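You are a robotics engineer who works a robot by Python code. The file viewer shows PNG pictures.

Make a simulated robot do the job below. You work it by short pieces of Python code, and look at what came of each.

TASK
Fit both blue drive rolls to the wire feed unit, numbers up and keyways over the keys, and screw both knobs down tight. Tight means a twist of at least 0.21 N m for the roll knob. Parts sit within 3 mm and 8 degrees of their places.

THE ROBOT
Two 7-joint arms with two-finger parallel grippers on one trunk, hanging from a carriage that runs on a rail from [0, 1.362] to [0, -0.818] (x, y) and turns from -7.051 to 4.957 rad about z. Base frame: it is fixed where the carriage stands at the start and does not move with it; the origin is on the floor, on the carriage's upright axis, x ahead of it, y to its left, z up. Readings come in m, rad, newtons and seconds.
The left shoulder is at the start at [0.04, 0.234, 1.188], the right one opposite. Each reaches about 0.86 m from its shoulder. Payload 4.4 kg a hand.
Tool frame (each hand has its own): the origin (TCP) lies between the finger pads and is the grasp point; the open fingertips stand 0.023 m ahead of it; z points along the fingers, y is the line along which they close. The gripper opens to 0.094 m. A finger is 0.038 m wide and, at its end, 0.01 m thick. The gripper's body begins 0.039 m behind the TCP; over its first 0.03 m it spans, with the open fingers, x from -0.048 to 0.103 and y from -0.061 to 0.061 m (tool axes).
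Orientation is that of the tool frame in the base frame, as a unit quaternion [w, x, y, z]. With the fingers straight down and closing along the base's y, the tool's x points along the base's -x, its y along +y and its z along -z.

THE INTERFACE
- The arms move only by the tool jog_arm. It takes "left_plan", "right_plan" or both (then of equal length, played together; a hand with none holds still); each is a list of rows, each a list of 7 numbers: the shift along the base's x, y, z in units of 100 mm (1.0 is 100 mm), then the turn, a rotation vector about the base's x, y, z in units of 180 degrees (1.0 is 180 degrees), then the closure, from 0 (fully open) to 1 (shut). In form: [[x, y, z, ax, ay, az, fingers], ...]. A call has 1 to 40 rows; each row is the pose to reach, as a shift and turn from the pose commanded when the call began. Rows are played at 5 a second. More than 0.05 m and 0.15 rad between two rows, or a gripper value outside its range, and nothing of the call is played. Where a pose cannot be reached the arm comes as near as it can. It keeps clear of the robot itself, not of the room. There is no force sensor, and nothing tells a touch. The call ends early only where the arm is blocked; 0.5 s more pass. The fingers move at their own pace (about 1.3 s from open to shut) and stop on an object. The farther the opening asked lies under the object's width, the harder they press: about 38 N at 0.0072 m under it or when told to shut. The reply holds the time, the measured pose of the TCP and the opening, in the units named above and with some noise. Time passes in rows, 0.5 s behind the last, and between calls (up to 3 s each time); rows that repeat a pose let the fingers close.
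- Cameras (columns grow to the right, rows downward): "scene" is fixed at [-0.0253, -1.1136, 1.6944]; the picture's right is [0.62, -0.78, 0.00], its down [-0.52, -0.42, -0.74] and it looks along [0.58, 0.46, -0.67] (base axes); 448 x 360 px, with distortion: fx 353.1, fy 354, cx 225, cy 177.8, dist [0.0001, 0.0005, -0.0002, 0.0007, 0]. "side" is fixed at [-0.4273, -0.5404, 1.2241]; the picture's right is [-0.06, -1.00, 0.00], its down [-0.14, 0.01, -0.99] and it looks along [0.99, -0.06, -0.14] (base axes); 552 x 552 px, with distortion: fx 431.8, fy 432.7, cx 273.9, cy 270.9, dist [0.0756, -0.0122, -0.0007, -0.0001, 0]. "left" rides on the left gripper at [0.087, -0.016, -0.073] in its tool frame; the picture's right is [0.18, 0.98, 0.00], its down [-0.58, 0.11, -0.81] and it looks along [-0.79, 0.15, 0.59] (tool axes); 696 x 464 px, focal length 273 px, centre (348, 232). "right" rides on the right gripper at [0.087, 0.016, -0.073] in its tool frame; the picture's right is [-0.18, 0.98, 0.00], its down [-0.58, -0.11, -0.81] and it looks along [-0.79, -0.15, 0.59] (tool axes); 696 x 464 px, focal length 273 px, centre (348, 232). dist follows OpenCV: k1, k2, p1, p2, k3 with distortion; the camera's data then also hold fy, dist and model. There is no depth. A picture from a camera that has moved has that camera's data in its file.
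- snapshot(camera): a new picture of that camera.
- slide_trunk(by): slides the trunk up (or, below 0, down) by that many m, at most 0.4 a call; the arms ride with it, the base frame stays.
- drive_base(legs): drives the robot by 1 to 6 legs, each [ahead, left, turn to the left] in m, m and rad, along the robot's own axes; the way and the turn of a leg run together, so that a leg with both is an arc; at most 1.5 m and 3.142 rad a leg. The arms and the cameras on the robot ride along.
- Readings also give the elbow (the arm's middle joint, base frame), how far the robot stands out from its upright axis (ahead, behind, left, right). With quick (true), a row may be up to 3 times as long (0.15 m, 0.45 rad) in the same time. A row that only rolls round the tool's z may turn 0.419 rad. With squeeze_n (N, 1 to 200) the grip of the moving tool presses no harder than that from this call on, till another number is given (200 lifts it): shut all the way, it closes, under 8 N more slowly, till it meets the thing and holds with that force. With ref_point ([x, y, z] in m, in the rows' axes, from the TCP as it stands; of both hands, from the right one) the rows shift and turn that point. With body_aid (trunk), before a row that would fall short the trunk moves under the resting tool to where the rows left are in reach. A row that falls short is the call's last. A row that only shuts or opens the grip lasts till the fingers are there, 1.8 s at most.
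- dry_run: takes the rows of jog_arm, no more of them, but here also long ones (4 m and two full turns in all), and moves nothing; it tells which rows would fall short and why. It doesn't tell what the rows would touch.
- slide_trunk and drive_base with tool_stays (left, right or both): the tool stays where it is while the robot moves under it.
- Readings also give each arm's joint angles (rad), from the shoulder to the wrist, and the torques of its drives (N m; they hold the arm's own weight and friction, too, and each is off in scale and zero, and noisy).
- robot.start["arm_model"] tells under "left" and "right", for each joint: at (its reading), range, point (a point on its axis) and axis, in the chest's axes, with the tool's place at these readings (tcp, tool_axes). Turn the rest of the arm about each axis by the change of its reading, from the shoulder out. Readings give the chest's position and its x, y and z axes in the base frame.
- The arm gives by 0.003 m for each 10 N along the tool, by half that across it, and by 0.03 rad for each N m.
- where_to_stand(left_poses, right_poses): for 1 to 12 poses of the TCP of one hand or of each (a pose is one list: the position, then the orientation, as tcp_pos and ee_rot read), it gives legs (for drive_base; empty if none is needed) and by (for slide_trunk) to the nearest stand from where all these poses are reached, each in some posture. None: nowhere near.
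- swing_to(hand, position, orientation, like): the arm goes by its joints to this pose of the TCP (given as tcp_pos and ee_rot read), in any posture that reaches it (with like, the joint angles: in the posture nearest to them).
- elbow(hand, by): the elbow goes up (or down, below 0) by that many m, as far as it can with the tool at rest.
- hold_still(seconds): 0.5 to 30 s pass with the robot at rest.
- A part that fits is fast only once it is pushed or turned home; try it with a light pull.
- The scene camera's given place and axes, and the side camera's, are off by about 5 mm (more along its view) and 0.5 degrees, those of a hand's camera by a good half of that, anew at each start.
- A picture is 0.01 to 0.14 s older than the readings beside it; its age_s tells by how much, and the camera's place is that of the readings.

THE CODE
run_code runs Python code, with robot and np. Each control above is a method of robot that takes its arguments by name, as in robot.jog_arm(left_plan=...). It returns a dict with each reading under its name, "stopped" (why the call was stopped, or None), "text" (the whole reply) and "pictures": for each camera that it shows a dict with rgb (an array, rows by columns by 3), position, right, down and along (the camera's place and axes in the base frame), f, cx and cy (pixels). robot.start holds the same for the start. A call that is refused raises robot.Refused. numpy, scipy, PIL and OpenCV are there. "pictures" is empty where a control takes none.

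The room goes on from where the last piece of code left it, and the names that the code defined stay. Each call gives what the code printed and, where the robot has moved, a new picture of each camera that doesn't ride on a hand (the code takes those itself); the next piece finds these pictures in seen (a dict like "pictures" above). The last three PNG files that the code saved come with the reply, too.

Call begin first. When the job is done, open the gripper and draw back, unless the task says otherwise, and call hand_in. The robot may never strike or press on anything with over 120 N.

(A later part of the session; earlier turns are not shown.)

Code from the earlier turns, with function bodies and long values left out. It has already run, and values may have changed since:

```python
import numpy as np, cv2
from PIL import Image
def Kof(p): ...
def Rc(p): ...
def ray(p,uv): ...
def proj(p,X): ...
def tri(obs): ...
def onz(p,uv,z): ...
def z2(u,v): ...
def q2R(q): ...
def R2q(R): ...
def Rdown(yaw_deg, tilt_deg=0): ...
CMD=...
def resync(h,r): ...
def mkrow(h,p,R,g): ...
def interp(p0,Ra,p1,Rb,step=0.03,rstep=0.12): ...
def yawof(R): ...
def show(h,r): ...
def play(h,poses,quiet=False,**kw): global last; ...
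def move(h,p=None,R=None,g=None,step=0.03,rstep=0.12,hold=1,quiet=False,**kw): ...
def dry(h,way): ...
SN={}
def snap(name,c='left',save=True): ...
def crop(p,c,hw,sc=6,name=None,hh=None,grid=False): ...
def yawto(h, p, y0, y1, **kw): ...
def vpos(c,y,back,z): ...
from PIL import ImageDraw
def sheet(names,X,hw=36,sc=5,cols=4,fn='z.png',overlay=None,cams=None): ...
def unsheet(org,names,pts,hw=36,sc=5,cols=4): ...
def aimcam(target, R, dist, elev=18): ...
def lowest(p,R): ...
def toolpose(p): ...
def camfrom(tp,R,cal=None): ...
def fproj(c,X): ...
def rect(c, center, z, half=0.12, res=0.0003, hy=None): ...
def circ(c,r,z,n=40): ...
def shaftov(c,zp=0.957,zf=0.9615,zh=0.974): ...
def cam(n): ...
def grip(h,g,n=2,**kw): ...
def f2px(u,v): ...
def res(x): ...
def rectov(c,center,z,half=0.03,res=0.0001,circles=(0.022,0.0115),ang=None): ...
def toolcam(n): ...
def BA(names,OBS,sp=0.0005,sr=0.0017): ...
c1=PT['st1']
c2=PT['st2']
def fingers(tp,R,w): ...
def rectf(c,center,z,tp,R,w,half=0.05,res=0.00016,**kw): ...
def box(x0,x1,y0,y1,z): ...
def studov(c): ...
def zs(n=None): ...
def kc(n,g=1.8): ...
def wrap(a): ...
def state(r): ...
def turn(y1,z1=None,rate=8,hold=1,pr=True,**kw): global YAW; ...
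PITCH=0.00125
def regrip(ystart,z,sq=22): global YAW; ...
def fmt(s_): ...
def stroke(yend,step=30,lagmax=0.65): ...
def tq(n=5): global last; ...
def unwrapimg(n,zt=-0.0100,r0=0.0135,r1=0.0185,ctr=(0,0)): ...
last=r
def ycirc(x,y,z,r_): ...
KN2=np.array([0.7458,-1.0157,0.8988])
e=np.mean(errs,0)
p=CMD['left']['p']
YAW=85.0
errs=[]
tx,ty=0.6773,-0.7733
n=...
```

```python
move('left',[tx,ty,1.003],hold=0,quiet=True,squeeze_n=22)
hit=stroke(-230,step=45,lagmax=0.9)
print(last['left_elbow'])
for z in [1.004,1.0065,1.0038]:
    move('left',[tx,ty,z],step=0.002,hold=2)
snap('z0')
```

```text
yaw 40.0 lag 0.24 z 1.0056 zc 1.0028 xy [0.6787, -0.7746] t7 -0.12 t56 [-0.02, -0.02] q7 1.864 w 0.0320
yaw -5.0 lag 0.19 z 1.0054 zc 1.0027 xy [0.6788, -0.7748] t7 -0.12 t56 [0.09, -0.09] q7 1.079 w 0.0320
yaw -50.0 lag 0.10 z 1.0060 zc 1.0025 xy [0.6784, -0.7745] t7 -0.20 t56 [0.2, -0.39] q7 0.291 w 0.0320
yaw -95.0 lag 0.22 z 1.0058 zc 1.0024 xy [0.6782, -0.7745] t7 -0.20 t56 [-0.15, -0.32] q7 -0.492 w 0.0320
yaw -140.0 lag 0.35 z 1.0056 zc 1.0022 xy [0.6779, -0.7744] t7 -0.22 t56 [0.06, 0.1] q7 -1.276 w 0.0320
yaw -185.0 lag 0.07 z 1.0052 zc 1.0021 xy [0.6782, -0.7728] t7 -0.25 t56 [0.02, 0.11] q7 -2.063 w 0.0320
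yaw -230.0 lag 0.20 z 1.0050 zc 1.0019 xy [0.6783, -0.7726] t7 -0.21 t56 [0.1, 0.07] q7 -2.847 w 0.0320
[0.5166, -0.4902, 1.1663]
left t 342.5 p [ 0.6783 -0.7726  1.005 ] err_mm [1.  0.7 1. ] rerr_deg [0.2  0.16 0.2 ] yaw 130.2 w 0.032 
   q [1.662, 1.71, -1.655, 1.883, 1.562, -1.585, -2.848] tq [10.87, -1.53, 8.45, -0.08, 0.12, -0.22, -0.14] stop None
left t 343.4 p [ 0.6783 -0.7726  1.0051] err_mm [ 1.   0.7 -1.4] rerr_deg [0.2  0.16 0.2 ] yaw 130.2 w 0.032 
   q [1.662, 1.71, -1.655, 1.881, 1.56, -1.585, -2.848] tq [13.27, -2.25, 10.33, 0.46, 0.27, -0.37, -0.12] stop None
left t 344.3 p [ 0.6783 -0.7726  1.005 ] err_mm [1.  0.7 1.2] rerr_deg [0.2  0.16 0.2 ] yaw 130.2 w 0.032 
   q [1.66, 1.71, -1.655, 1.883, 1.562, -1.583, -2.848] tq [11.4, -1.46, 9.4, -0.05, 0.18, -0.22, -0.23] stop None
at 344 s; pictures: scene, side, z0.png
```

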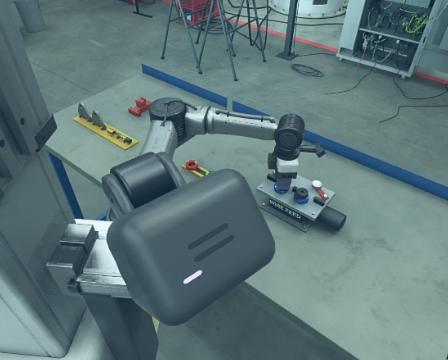

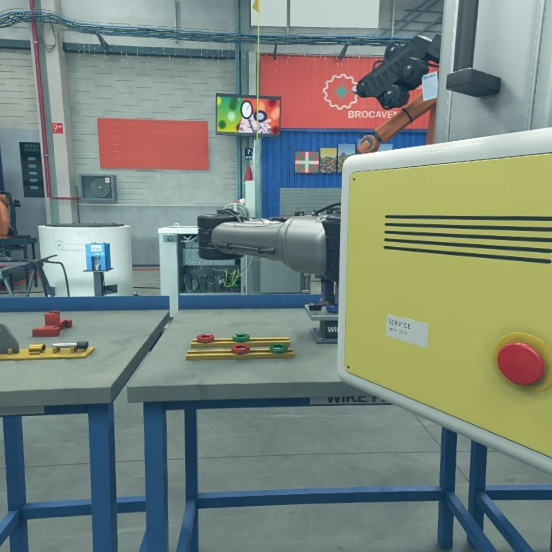

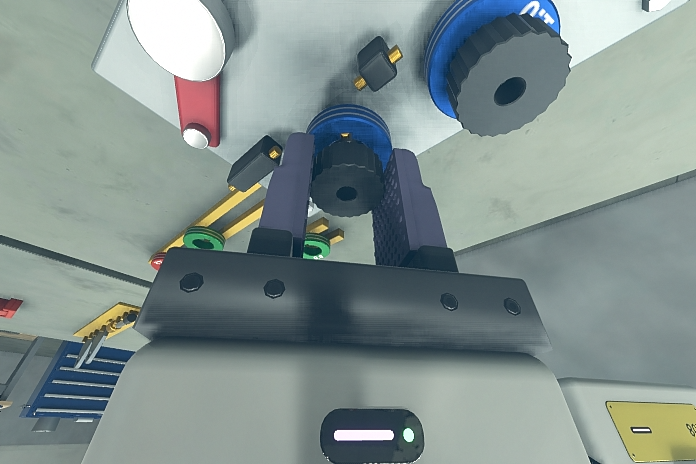

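```python
zg=1.0040
for k in range(2):
    regrip(85,zg)
    hit=stroke(-230,step=35,lagmax=0.62)
    print(last['left_elbow'])
    snap('z%d'%(k+1),save=False)
    if hit: break
    zg-=PITCH*315/360
Image.fromarray(np.hstack([kc('z%d'%i) for i in range(k+2)])).save('z.png')
```

```text
regrip {'yaw': 85, 'lag': np.float64(0.06), 'z': 1.0057, 'zc': np.float64(1.004), 'xy': [0.6789, -0.7739], 't7': -0.08, 't56': [0.27, -0.24], 'q7': 2.649, 'w': 0.0329}
yaw 50.0 lag 0.16 z 1.0056 zc 1.0039 xy [0.6791, -0.774] t7 -0.24 t56 [0.14, -0.29] q7 2.040 w 0.0329
yaw 15.0 lag 0.17 z 1.0054 zc 1.0038 xy [0.6791, -0.7741] t7 -0.12 t56 [0.18, -0.64] q7 1.429 w 0.0329
yaw -20.0 lag -0.15 z 1.0053 zc 1.0036 xy [0.6791, -0.7743] t7 -0.24 t56 [0.18, -0.56] q7 0.812 w 0.0329
yaw -55.0 lag -0.03 z 1.0070 zc 1.0035 xy [0.677, -0.7749] t7 -0.22 t56 [0.24, -0.76] q7 0.202 w 0.0329
yaw -90.0 lag 0.16 z 1.0069 zc 1.0034 xy [0.6769, -0.7749] t7 -0.24 t56 [0.08, -0.37] q7 -0.408 w 0.0329
yaw -125.0 lag 0.03 z 1.0068 zc 1.0033 xy [0.6767, -0.7748] t7 -0.14 t56 [-0.03, -0.32] q7 -1.019 w 0.0329
yaw -160.0 lag 0.15 z 1.0066 zc 1.0031 xy [0.6766, -0.7747] t7 -0.25 t56 [-0.01, -0.34] q7 -1.628 w 0.0329
yaw -195.0 lag 0.05 z 1.0065 zc 1.0030 xy [0.6766, -0.7745] t7 -0.16 t56 [0.13, -0.26] q7 -2.244 w 0.0329
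yaw -230.0 lag 0.10 z 1.0045 zc 1.0029 xy [0.6774, -0.7732] t7 -0.22 t56 [0.22, -0.3] q7 -2.852 w 0.0329
[0.5202, -0.4904, 1.1887]
regrip {'yaw': 85, 'lag': np.float64(0.38), 'z': 1.0042, 'zc': np.float64(1.0029), 'xy': [0.677, -0.7734], 't7': -0.07, 't56': [0.11, -0.23], 'q7': 2.648, 'w': 0.0323}
yaw 50.0 lag -0.10 z 1.0041 zc 1.0028 xy [0.6771, -0.7734] t7 -0.07 t56 [0.14, -0.2] q7 2.033 w 0.0323
yaw 15.0 lag 0.29 z 1.0040 zc 1.0027 xy [0.6771, -0.7735] t7 -0.22 t56 [0.2, -0.39] q7 1.424 w 0.0323
yaw -20.0 lag 0.08 z 1.0039 zc 1.0025 xy [0.6771, -0.7735] t7 -0.21 t56 [0.22, -0.73] q7 0.812 w 0.0323
yaw -55.0 lag 0.23 z 1.0037 zc 1.0024 xy [0.677, -0.7736] t7 -0.20 t56 [0.23, -0.26] q7 0.199 w 0.0323
yaw -90.0 lag -0.00 z 1.0032 zc 1.0023 xy [0.6768, -0.7742] t7 -0.17 t56 [0.2, -0.9] q7 -0.414 w 0.0323
yaw -125.0 lag 0.03 z 1.0031 zc 1.0022 xy [0.6768, -0.7742] t7 -0.21 t56 [0.22, -0.77] q7 -1.025 w 0.0323
yaw -160.0 lag 0.15 z 1.0030 zc 1.0021 xy [0.6767, -0.7741] t7 -0.19 t56 [0.0, -0.31] q7 -1.637 w 0.0323
yaw -195.0 lag 0.18 z 1.0029 zc 1.0019 xy [0.6767, -0.7741] t7 -0.10 t56 [0.17, -0.26] q7 -2.243 w 0.0323
yaw -230.0 lag -0.05 z 1.0027 zc 1.0018 xy [0.6768, -0.774] t7 -0.12 t56 [0.24, -0.25] q7 -2.855 w 0.0323
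[0.5173, -0.4905, 1.2007]
at 384 s; pictures: scene, side, z.png
```

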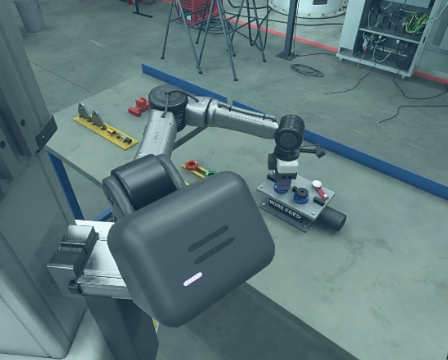

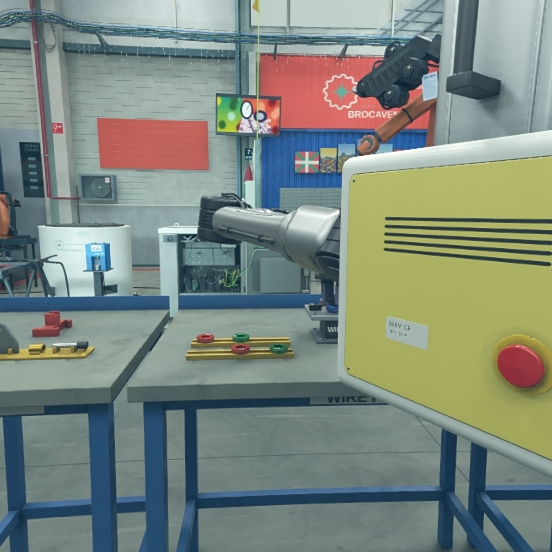

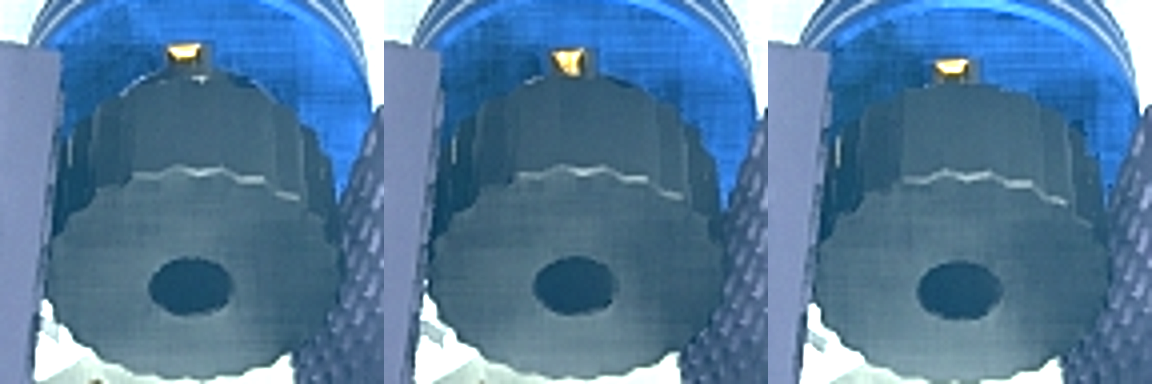

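```python
regrip(85,1.0019)
hit=stroke(-230,step=21,lagmax=0.6)
snap('z3',save=False)
if not hit:
    regrip(85,1.0008)
    hit=stroke(-230,step=10,lagmax=0.58)
snap('z4',save=False)
print(last['left_elbow'])
Image.fromarray(np.hstack([kc('z%d'%i) for i in (2,3,4)])).save('z.png')
```

```text
regrip {'yaw': 85, 'lag': np.float64(0.22), 'z': 1.0034, 'zc': np.float64(1.0019), 'xy': [0.6768, -0.7741], 't7': -0.2, 't56': [0.18, -0.27], 'q7': 2.648, 'w': 0.0332}
yaw 64.0 lag 0.11 z 1.0033 zc 1.0018 xy [0.6769, -0.7741] t7 -0.22 t56 [0.19, -0.34] q7 2.279 w 0.0332
yaw 43.0 lag -0.08 z 1.0033 zc 1.0018 xy [0.6769, -0.7741] t7 -0.13 t56 [0.15, -0.29] q7 1.908 w 0.0332
yaw 22.0 lag 0.26 z 1.0032 zc 1.0017 xy [0.6769, -0.7741] t7 -0.25 t56 [0.2, -0.32] q7 1.546 w 0.0332
yaw 1.0 lag 0.15 z 1.0031 zc 1.0016 xy [0.6769, -0.7741] t7 -0.13 t56 [0.37, -0.78] q7 1.178 w 0.0332
yaw -20.0 lag -0.04 z 1.0031 zc 1.0015 xy [0.6769, -0.7741] t7 -0.26 t56 [0.25, -0.67] q7 0.810 w 0.0332
yaw -41.0 lag -0.11 z 1.0030 zc 1.0015 xy [0.6769, -0.7741] t7 -0.15 t56 [0.12, -0.65] q7 0.443 w 0.0332
yaw -62.0 lag 0.25 z 1.0029 zc 1.0014 xy [0.6769, -0.7741] t7 -0.31 t56 [0.26, -0.73] q7 0.080 w 0.0332
yaw -83.0 lag -0.11 z 1.0028 zc 1.0013 xy [0.6769, -0.7741] t7 -0.04 t56 [0.25, -0.68] q7 -0.290 w 0.0332
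yaw -104.0 lag 0.19 z 1.0028 zc 1.0012 xy [0.6769, -0.7741] t7 -0.26 t56 [-0.07, -0.28] q7 -0.653 w 0.0332
yaw -125.0 lag 0.03 z 1.0027 zc 1.0012 xy [0.6769, -0.7741] t7 -0.19 t56 [0.06, -0.29] q7 -1.023 w 0.0332
yaw -146.0 lag 0.19 z 1.0019 zc 1.0011 xy [0.6788, -0.7753] t7 -0.26 t56 [0.17, -0.76] q7 -1.388 w 0.0332
yaw -167.0 lag -0.03 z 1.0018 zc 1.0010 xy [0.6788, -0.7753] t7 -0.16 t56 [0.02, -0.22] q7 -1.758 w 0.0332
yaw -188.0 lag 0.09 z 1.0018 zc 1.0010 xy [0.6788, -0.7753] t7 -0.18 t56 [0.14, -0.27] q7 -2.119 w 0.0332
yaw -209.0 lag 0.04 z 1.0017 zc 1.0009 xy [0.6788, -0.7753] t7 -0.11 t56 [0.12, -0.3] q7 -2.489 w 0.0332
yaw -230.0 lag 0.05 z 1.0016 zc 1.0008 xy [0.6788, -0.7753] t7 -0.25 t56 [0.03, -0.28] q7 -2.855 w 0.0332
regrip {'yaw': 85, 'lag': np.float64(0.22), 'z': 1.001, 'zc': np.float64(1.0008), 'xy': [0.6782, -0.7738], 't7': -0.17, 't56': [0.21, -0.31], 'q7': 2.644, 'w': 0.032}
yaw 75.0 lag 0.21 z 1.0010 zc 1.0008 xy [0.6782, -0.7738] t7 -0.30 t56 [0.1, -0.1] q7 2.470 w 0.0320
yaw 65.0 lag 0.25 z 1.0009 zc 1.0007 xy [0.6782, -0.7738] t7 -0.12 t56 [0.29, -0.31] q7 2.297 w 0.0320
yaw 55.0 lag 0.18 z 1.0009 zc 1.0007 xy [0.6782, -0.7738] t7 -0.28 t56 [0.24, -0.28] q7 2.122 w 0.0320
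yaw 45.0 lag -0.08 z 1.0009 zc 1.0007 xy [0.6782, -0.7738] t7 -0.15 t56 [0.1, -0.25] q7 1.941 w 0.0320
yaw 35.0 lag 0.02 z 1.0008 zc 1.0006 xy [0.6782, -0.7738] t7 -0.20 t56 [0.13, -0.32] q7 1.768 w 0.0320
yaw 25.0 lag 0.07 z 1.0008 zc 1.0006 xy [0.6782, -0.7738] t7 -0.18 t56 [0.13, -0.27] q7 1.597 w 0.0320
yaw 15.0 lag 0.29 z 1.0008 zc 1.0006 xy [0.6782, -0.7738] t7 -0.17 t56 [0.19, -0.84] q7 1.424 w 0.0320
yaw 5.0 lag 0.16 z 1.0007 zc 1.0005 xy [0.6782, -0.7738] t7 -0.12 t56 [0.27, -0.59] q7 1.250 w 0.0320
yaw -5.0 lag 0.19 z 1.0007 zc 1.0005 xy [0.6782, -0.7738] t7 -0.23 t56 [0.17, -0.29] q7 1.077 w 0.0320
yaw -15.0 lag 0.18 z 1.0006 zc 1.0005 xy [0.6782, -0.7738] t7 -0.17 t56 [0.09, -0.25] q7 0.902 w 0.0320
yaw -25.0 lag 0.18 z 1.0006 zc 1.0004 xy [0.6782, -0.7738] t7 -0.22 t56 [0.21, -0.44] q7 0.728 w 0.0320
yaw -35.0 lag 0.20 z 1.0006 zc 1.0004 xy [0.6782, -0.7738] t7 -0.24 t56 [0.13, -0.42] q7 0.552 w 0.0320
yaw -45.0 lag 0.33 z 1.0005 zc 1.0003 xy [0.6782, -0.7738] t7 -0.14 t56 [0.06, -0.22] q7 0.380 w 0.0320
yaw -55.0 lag 0.23 z 1.0005 zc 1.0003 xy [0.6782, -0.7738] t7 -0.23 t56 [0.1, -0.34] q7 0.204 w 0.0320
yaw -65.0 lag 0.32 z 1.0005 zc 1.0003 xy [0.6782, -0.7738] t7 -0.25 t56 [0.28, -0.23] q7 0.028 w 0.0320
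yaw -75.0 lag 0.27 z 1.0022 zc 1.0002 xy [0.6766, -0.7748] t7 -0.30 t56 [0.06, -0.38] q7 -0.145 w 0.0320
yaw -85.0 lag 0.43 z 1.0022 zc 1.0002 xy [0.6766, -0.7748] t7 -0.28 t56 [0.17, -0.35] q7 -0.318 w 0.0320
yaw -95.0 lag 0.38 z 1.0022 zc 1.0002 xy [0.6766, -0.7748] t7 -0.43 t56 [0.05, -0.29] q7 -0.494 w 0.0320
resistance
[0.5218, -0.4893, 1.2018]
at 427 s; pictures: scene, side, z.png
```

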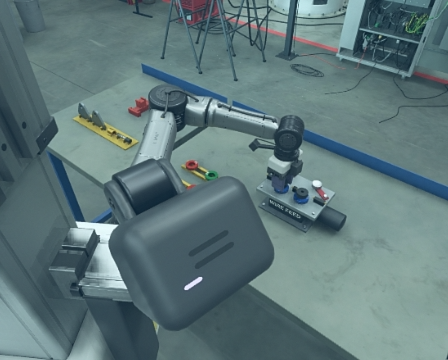

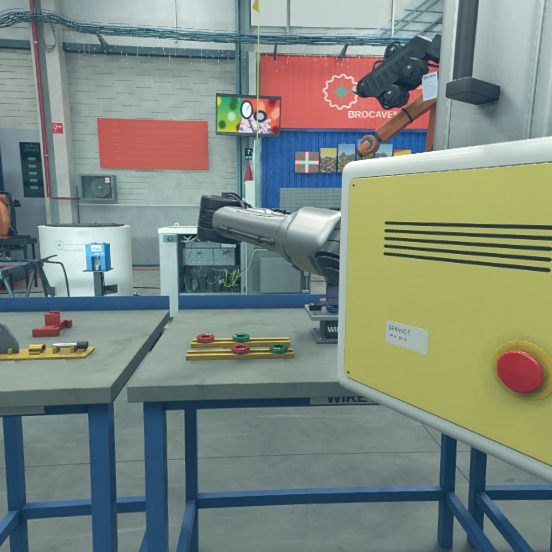

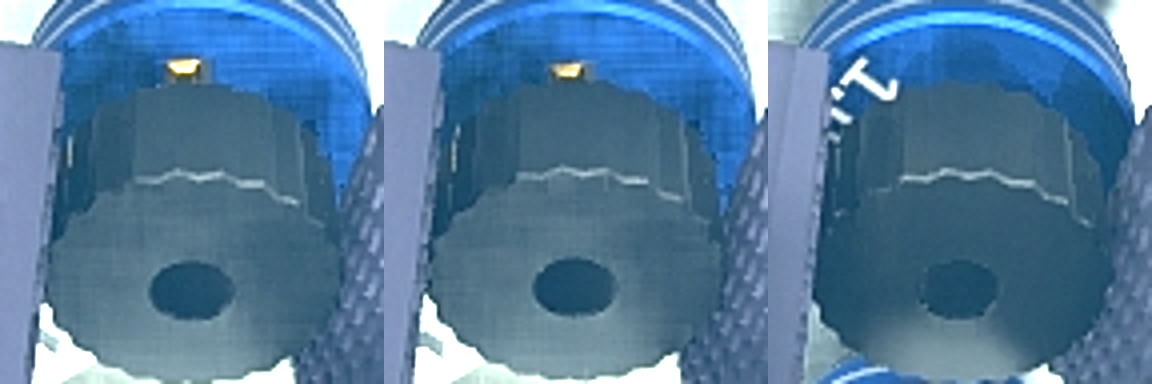

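```python
names=['z4'];cnt=0
for i in range(12):
    s_=turn(YAW-5,pr=False,rate=5,squeeze_n=30);print(fmt(s_))
    snap('z5_%d'%i,save=False);names.append('z5_%d'%i)
    cnt+= s_['t7']<-0.57
    if cnt>=3 or s_['t7']<-0.8: break
Image.fromarray(np.vstack([unwrapimg(n) for n in names])).save('z.png')
```

```text
yaw -100.0 lag 0.34 z 1.0022 zc 1.0002 xy [0.6766, -0.7748] t7 -0.39 t56 [0.25, -0.22] q7 -0.581 w 0.0320
yaw -105.0 lag 0.30 z 1.0022 zc 1.0002 xy [0.6766, -0.7748] t7 -0.45 t56 [-0.02, -0.36] q7 -0.670 w 0.0320
yaw -110.0 lag 0.62 z 1.0022 zc 1.0002 xy [0.6766, -0.7748] t7 -0.39 t56 [0.08, -0.41] q7 -0.754 w 0.0320
yaw -115.0 lag 0.76 z 1.0022 zc 1.0002 xy [0.6766, -0.7748] t7 -0.51 t56 [0.23, -0.84] q7 -0.838 w 0.0320
yaw -120.0 lag 0.67 z 1.0022 zc 1.0002 xy [0.6766, -0.7748] t7 -0.52 t56 [0.13, -0.28] q7 -0.925 w 0.0320
yaw -125.0 lag 0.54 z 1.0022 zc 1.0002 xy [0.6766, -0.7748] t7 -0.53 t56 [0.2, -0.79] q7 -1.014 w 0.0320
yaw -130.0 lag 0.82 z 1.0022 zc 1.0002 xy [0.6766, -0.7748] t7 -0.59 t56 [0.16, -0.73] q7 -1.098 w 0.0320
yaw -135.0 lag 0.90 z 1.0022 zc 1.0002 xy [0.6766, -0.7748] t7 -0.67 t56 [0.19, -0.79] q7 -1.185 w 0.0320
yaw -140.0 lag 1.11 z 1.0022 zc 1.0002 xy [0.6766, -0.7748] t7 -0.63 t56 [0.07, -0.76] q7 -1.269 w 0.0320
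at 432 s; pictures: scene, side, z.png
```

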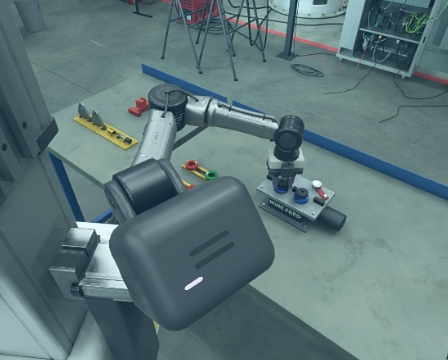

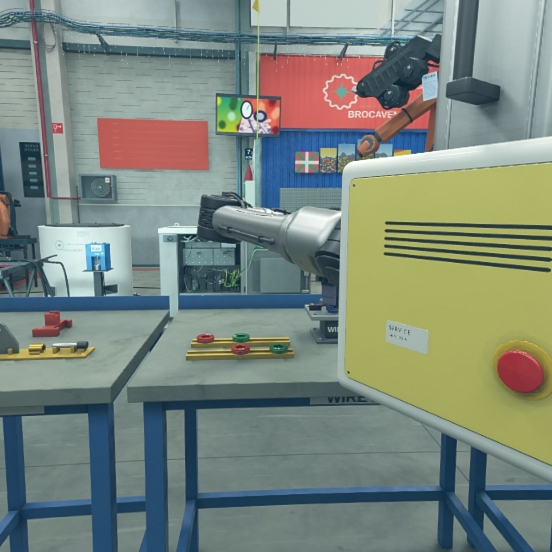

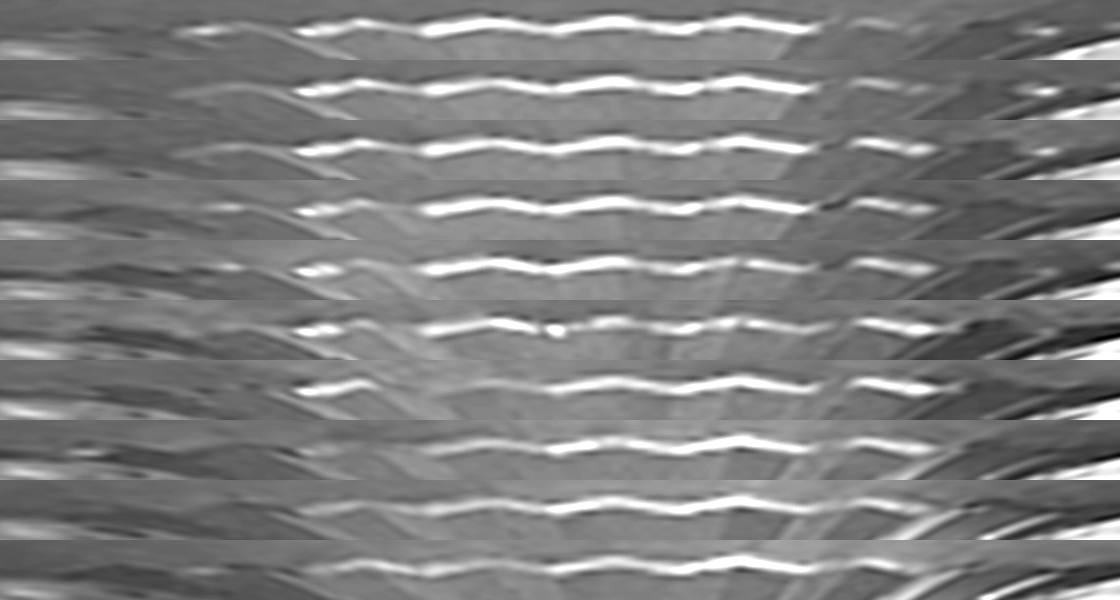

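```python
grip('left',0.48,n=2)
print('unloaded',tq(6))
move('left',[tx,ty,1.06],step=0.012,hold=1)
move('left',g=0.0,hold=2,quiet=True)
yawto('left',[0.66,-0.807,1.06],-140,0)
FN=[]
T0=[0.6775,-0.8074,0.975]
for y,t,dist,el in [(0,0,0.19,20),(0,-25,0.19,15)]:
    R=Rdown(y,t);p=aimcam(T0,R,dist,el);lo=lowest(p,R);print(p,lo)
    if lo<1.005: continue
    if 'short' in dry('left',[(p,R)])['text']: continue
    move('left',p,R,hold=3);n='F%d'%t;snap(n,save=False);FN.append(n)
ov=[(circ(c,0.022,0.9727),(255,0,0)) for c in(c1,c2)]+[(circ(c,0.0165,0.9727+0.0188),(0,255,0)) for c in(c1,c2)]
ims=[]
for n in FN:
    c=cam(n);im,x0,y0=crop(c,proj(c,T0),110,6,hh=45);d=ImageDraw.Draw(im)
    for pts,col in ov:
        for u,v in (proj(c,pts)-[x0,y0]+0.5)*6: d.ellipse((u-1,v-1,u+1,v+1),fill=col)
    ims.append(np.array(im))
Image.fromarray(np.vstack(ims)).save('z.png')
```

```text
left t 432.8 p [ 0.6764 -0.7745  1.0021] err_mm [-0.9 -1.2  1.9] rerr_deg [0.   0.   0.13] yaw -139.9 w 0.0491 
   q [0.862, 1.749, -0.969, 1.885, 1.651, -1.442, -1.285] tq [10.78, 14.56, 9.11, -0.88, 0.1, -0.34, -0.2] stop None
unloaded (np.float64(-0.17), np.float64(0.021756225162774295), np.float64(0.1326992529084805))
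left t 437.2 p [ 0.6773 -0.7724  1.0627] err_mm [0.  0.9 2.7] rerr_deg [-0.11 -0.04  0.13] yaw -139.9 w 0.0491 
   q [0.909, 1.752, -0.84, 1.871, 1.7, -1.611, -1.286] tq [11.41, 13.16, 8.31, -1.53, 0.06, -0.33, -0.11] stop None
left t 442.9 p [ 0.6593 -0.8075  1.0607] err_mm [-0.7 -0.5  0.7] rerr_deg [ 0.   -0.11  0.11] yaw 0.1 w 0.094 
   q [0.944, 1.663, -0.826, 1.915, 1.662, -1.665, 1.269] tq [13.05, 12.64, 8.68, -0.74, 0.08, -0.34, -0.17] stop None
[ 0.6607 -0.8109  1.06  ] 1.0369518935930768
every row is in reach
left t 443.8 p [ 0.6616 -0.8103  1.0616] err_mm [0.9 0.6 1.6] rerr_deg [0. 0. 0.] yaw -0.0 w 0.094 
   q [0.946, 1.649, -0.82, 1.906, 1.655, -1.674, 1.269] tq [12.71, 13.38, 8.85, 0.08, 0.18, -0.31, -0.16] stop None
[ 0.6186 -0.8133  1.0305] 1.0015875907799952
at 444 s; pictures: scene, side, z.png
```

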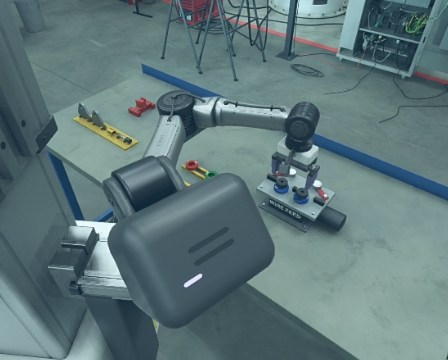

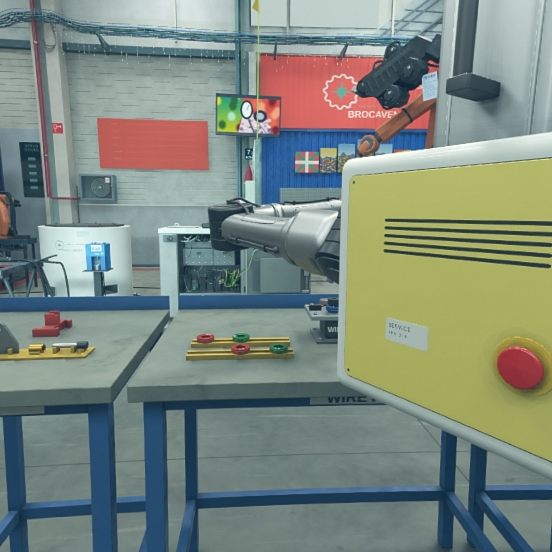

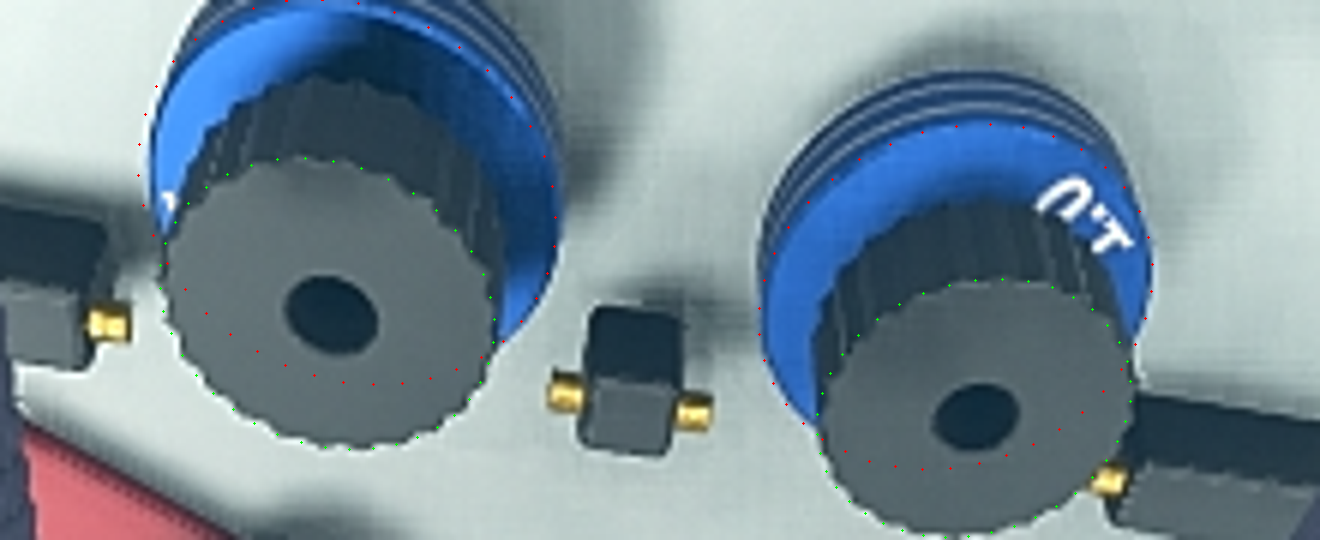

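```python
move('left',[0.58,-0.81,1.06],quiet=True)
R=Rdown(0,-22);p=np.array([0.585,-0.81,0.995])
rr=dry('left',[(p,R)])
if 'short' not in rr['text']:
    move('left',p,R,hold=3);snap('G',save=False);print(last['left_elbow'])
    c=cam('G');im,x0,y0=crop(c,proj(c,T0),95,7,hh=40);im.save('z.png')
move('left',[0.56,-0.80,1.08],Rdown(0),quiet=True)
move('left',[0.52,-0.74,1.17],Rdown(0),hold=2)
snap('final')
```

```text
every row is in reach
left t 446.5 p [ 0.5854 -0.8106  0.9971] err_mm [ 0.4 -0.6  2.1] rerr_deg [-0.13  0.1   0.09] yaw 0.1 w 0.094 
   q [0.817, 1.759, -0.969, 2.375, 1.171, -1.421, 1.717] tq [10.62, 13.63, 6.83, -1.02, -0.04, -0.33, -0.29] stop None
[0.5193, -0.4916, 1.2097]
left t 449.3 p [ 0.5206 -0.7402  1.1738] err_mm [ 0.6 -0.2  3.8] rerr_deg [ 0.   -0.11  0.11] yaw 0.1 w 0.094 
   q [1.051, 1.995, -0.616, 2.295, 2.044, -1.772, 1.44] tq [4.98, 9.37, 5.93, -2.34, 0.09, -0.22, -0.14] stop None
at 449 s; pictures: scene, side, z.png, final.png
```

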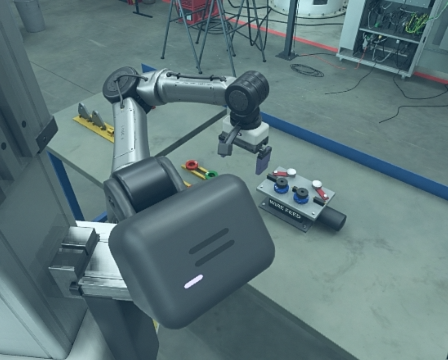

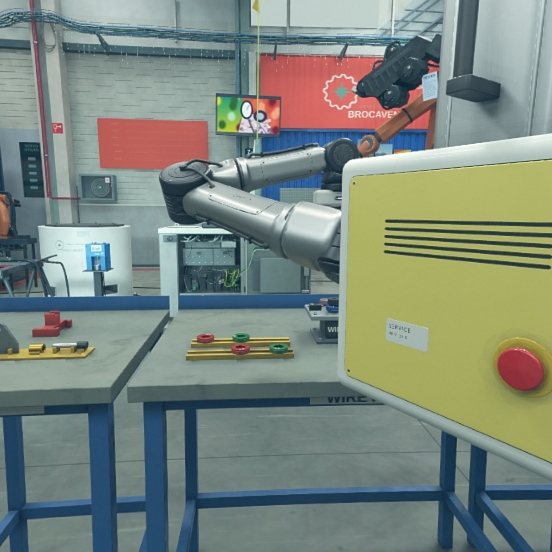

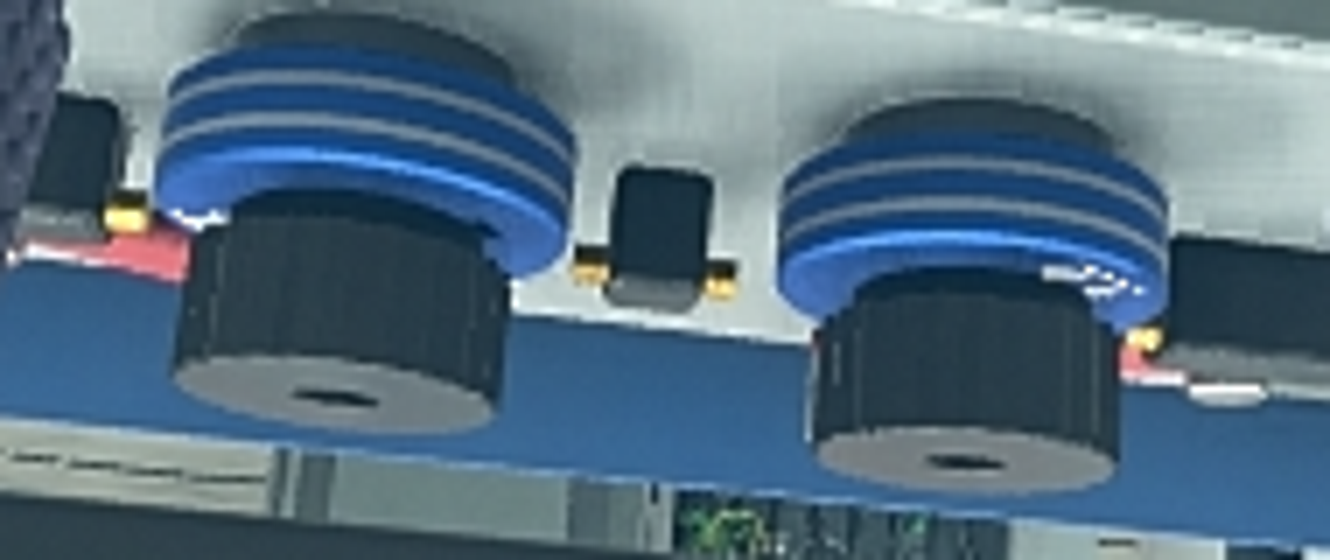

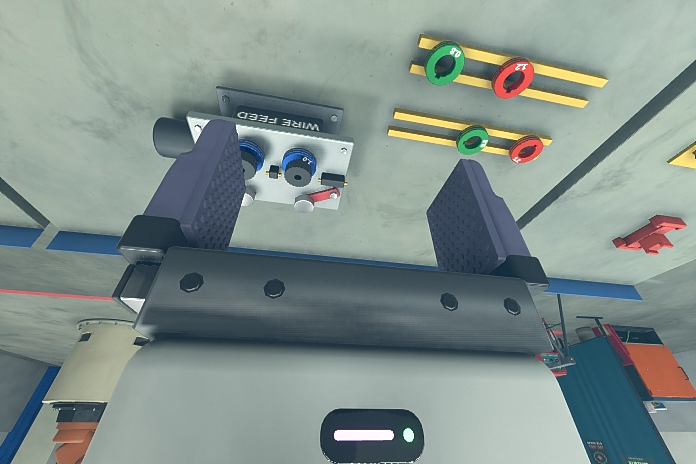

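Request:
hand_in()

```text
Handed in.
```

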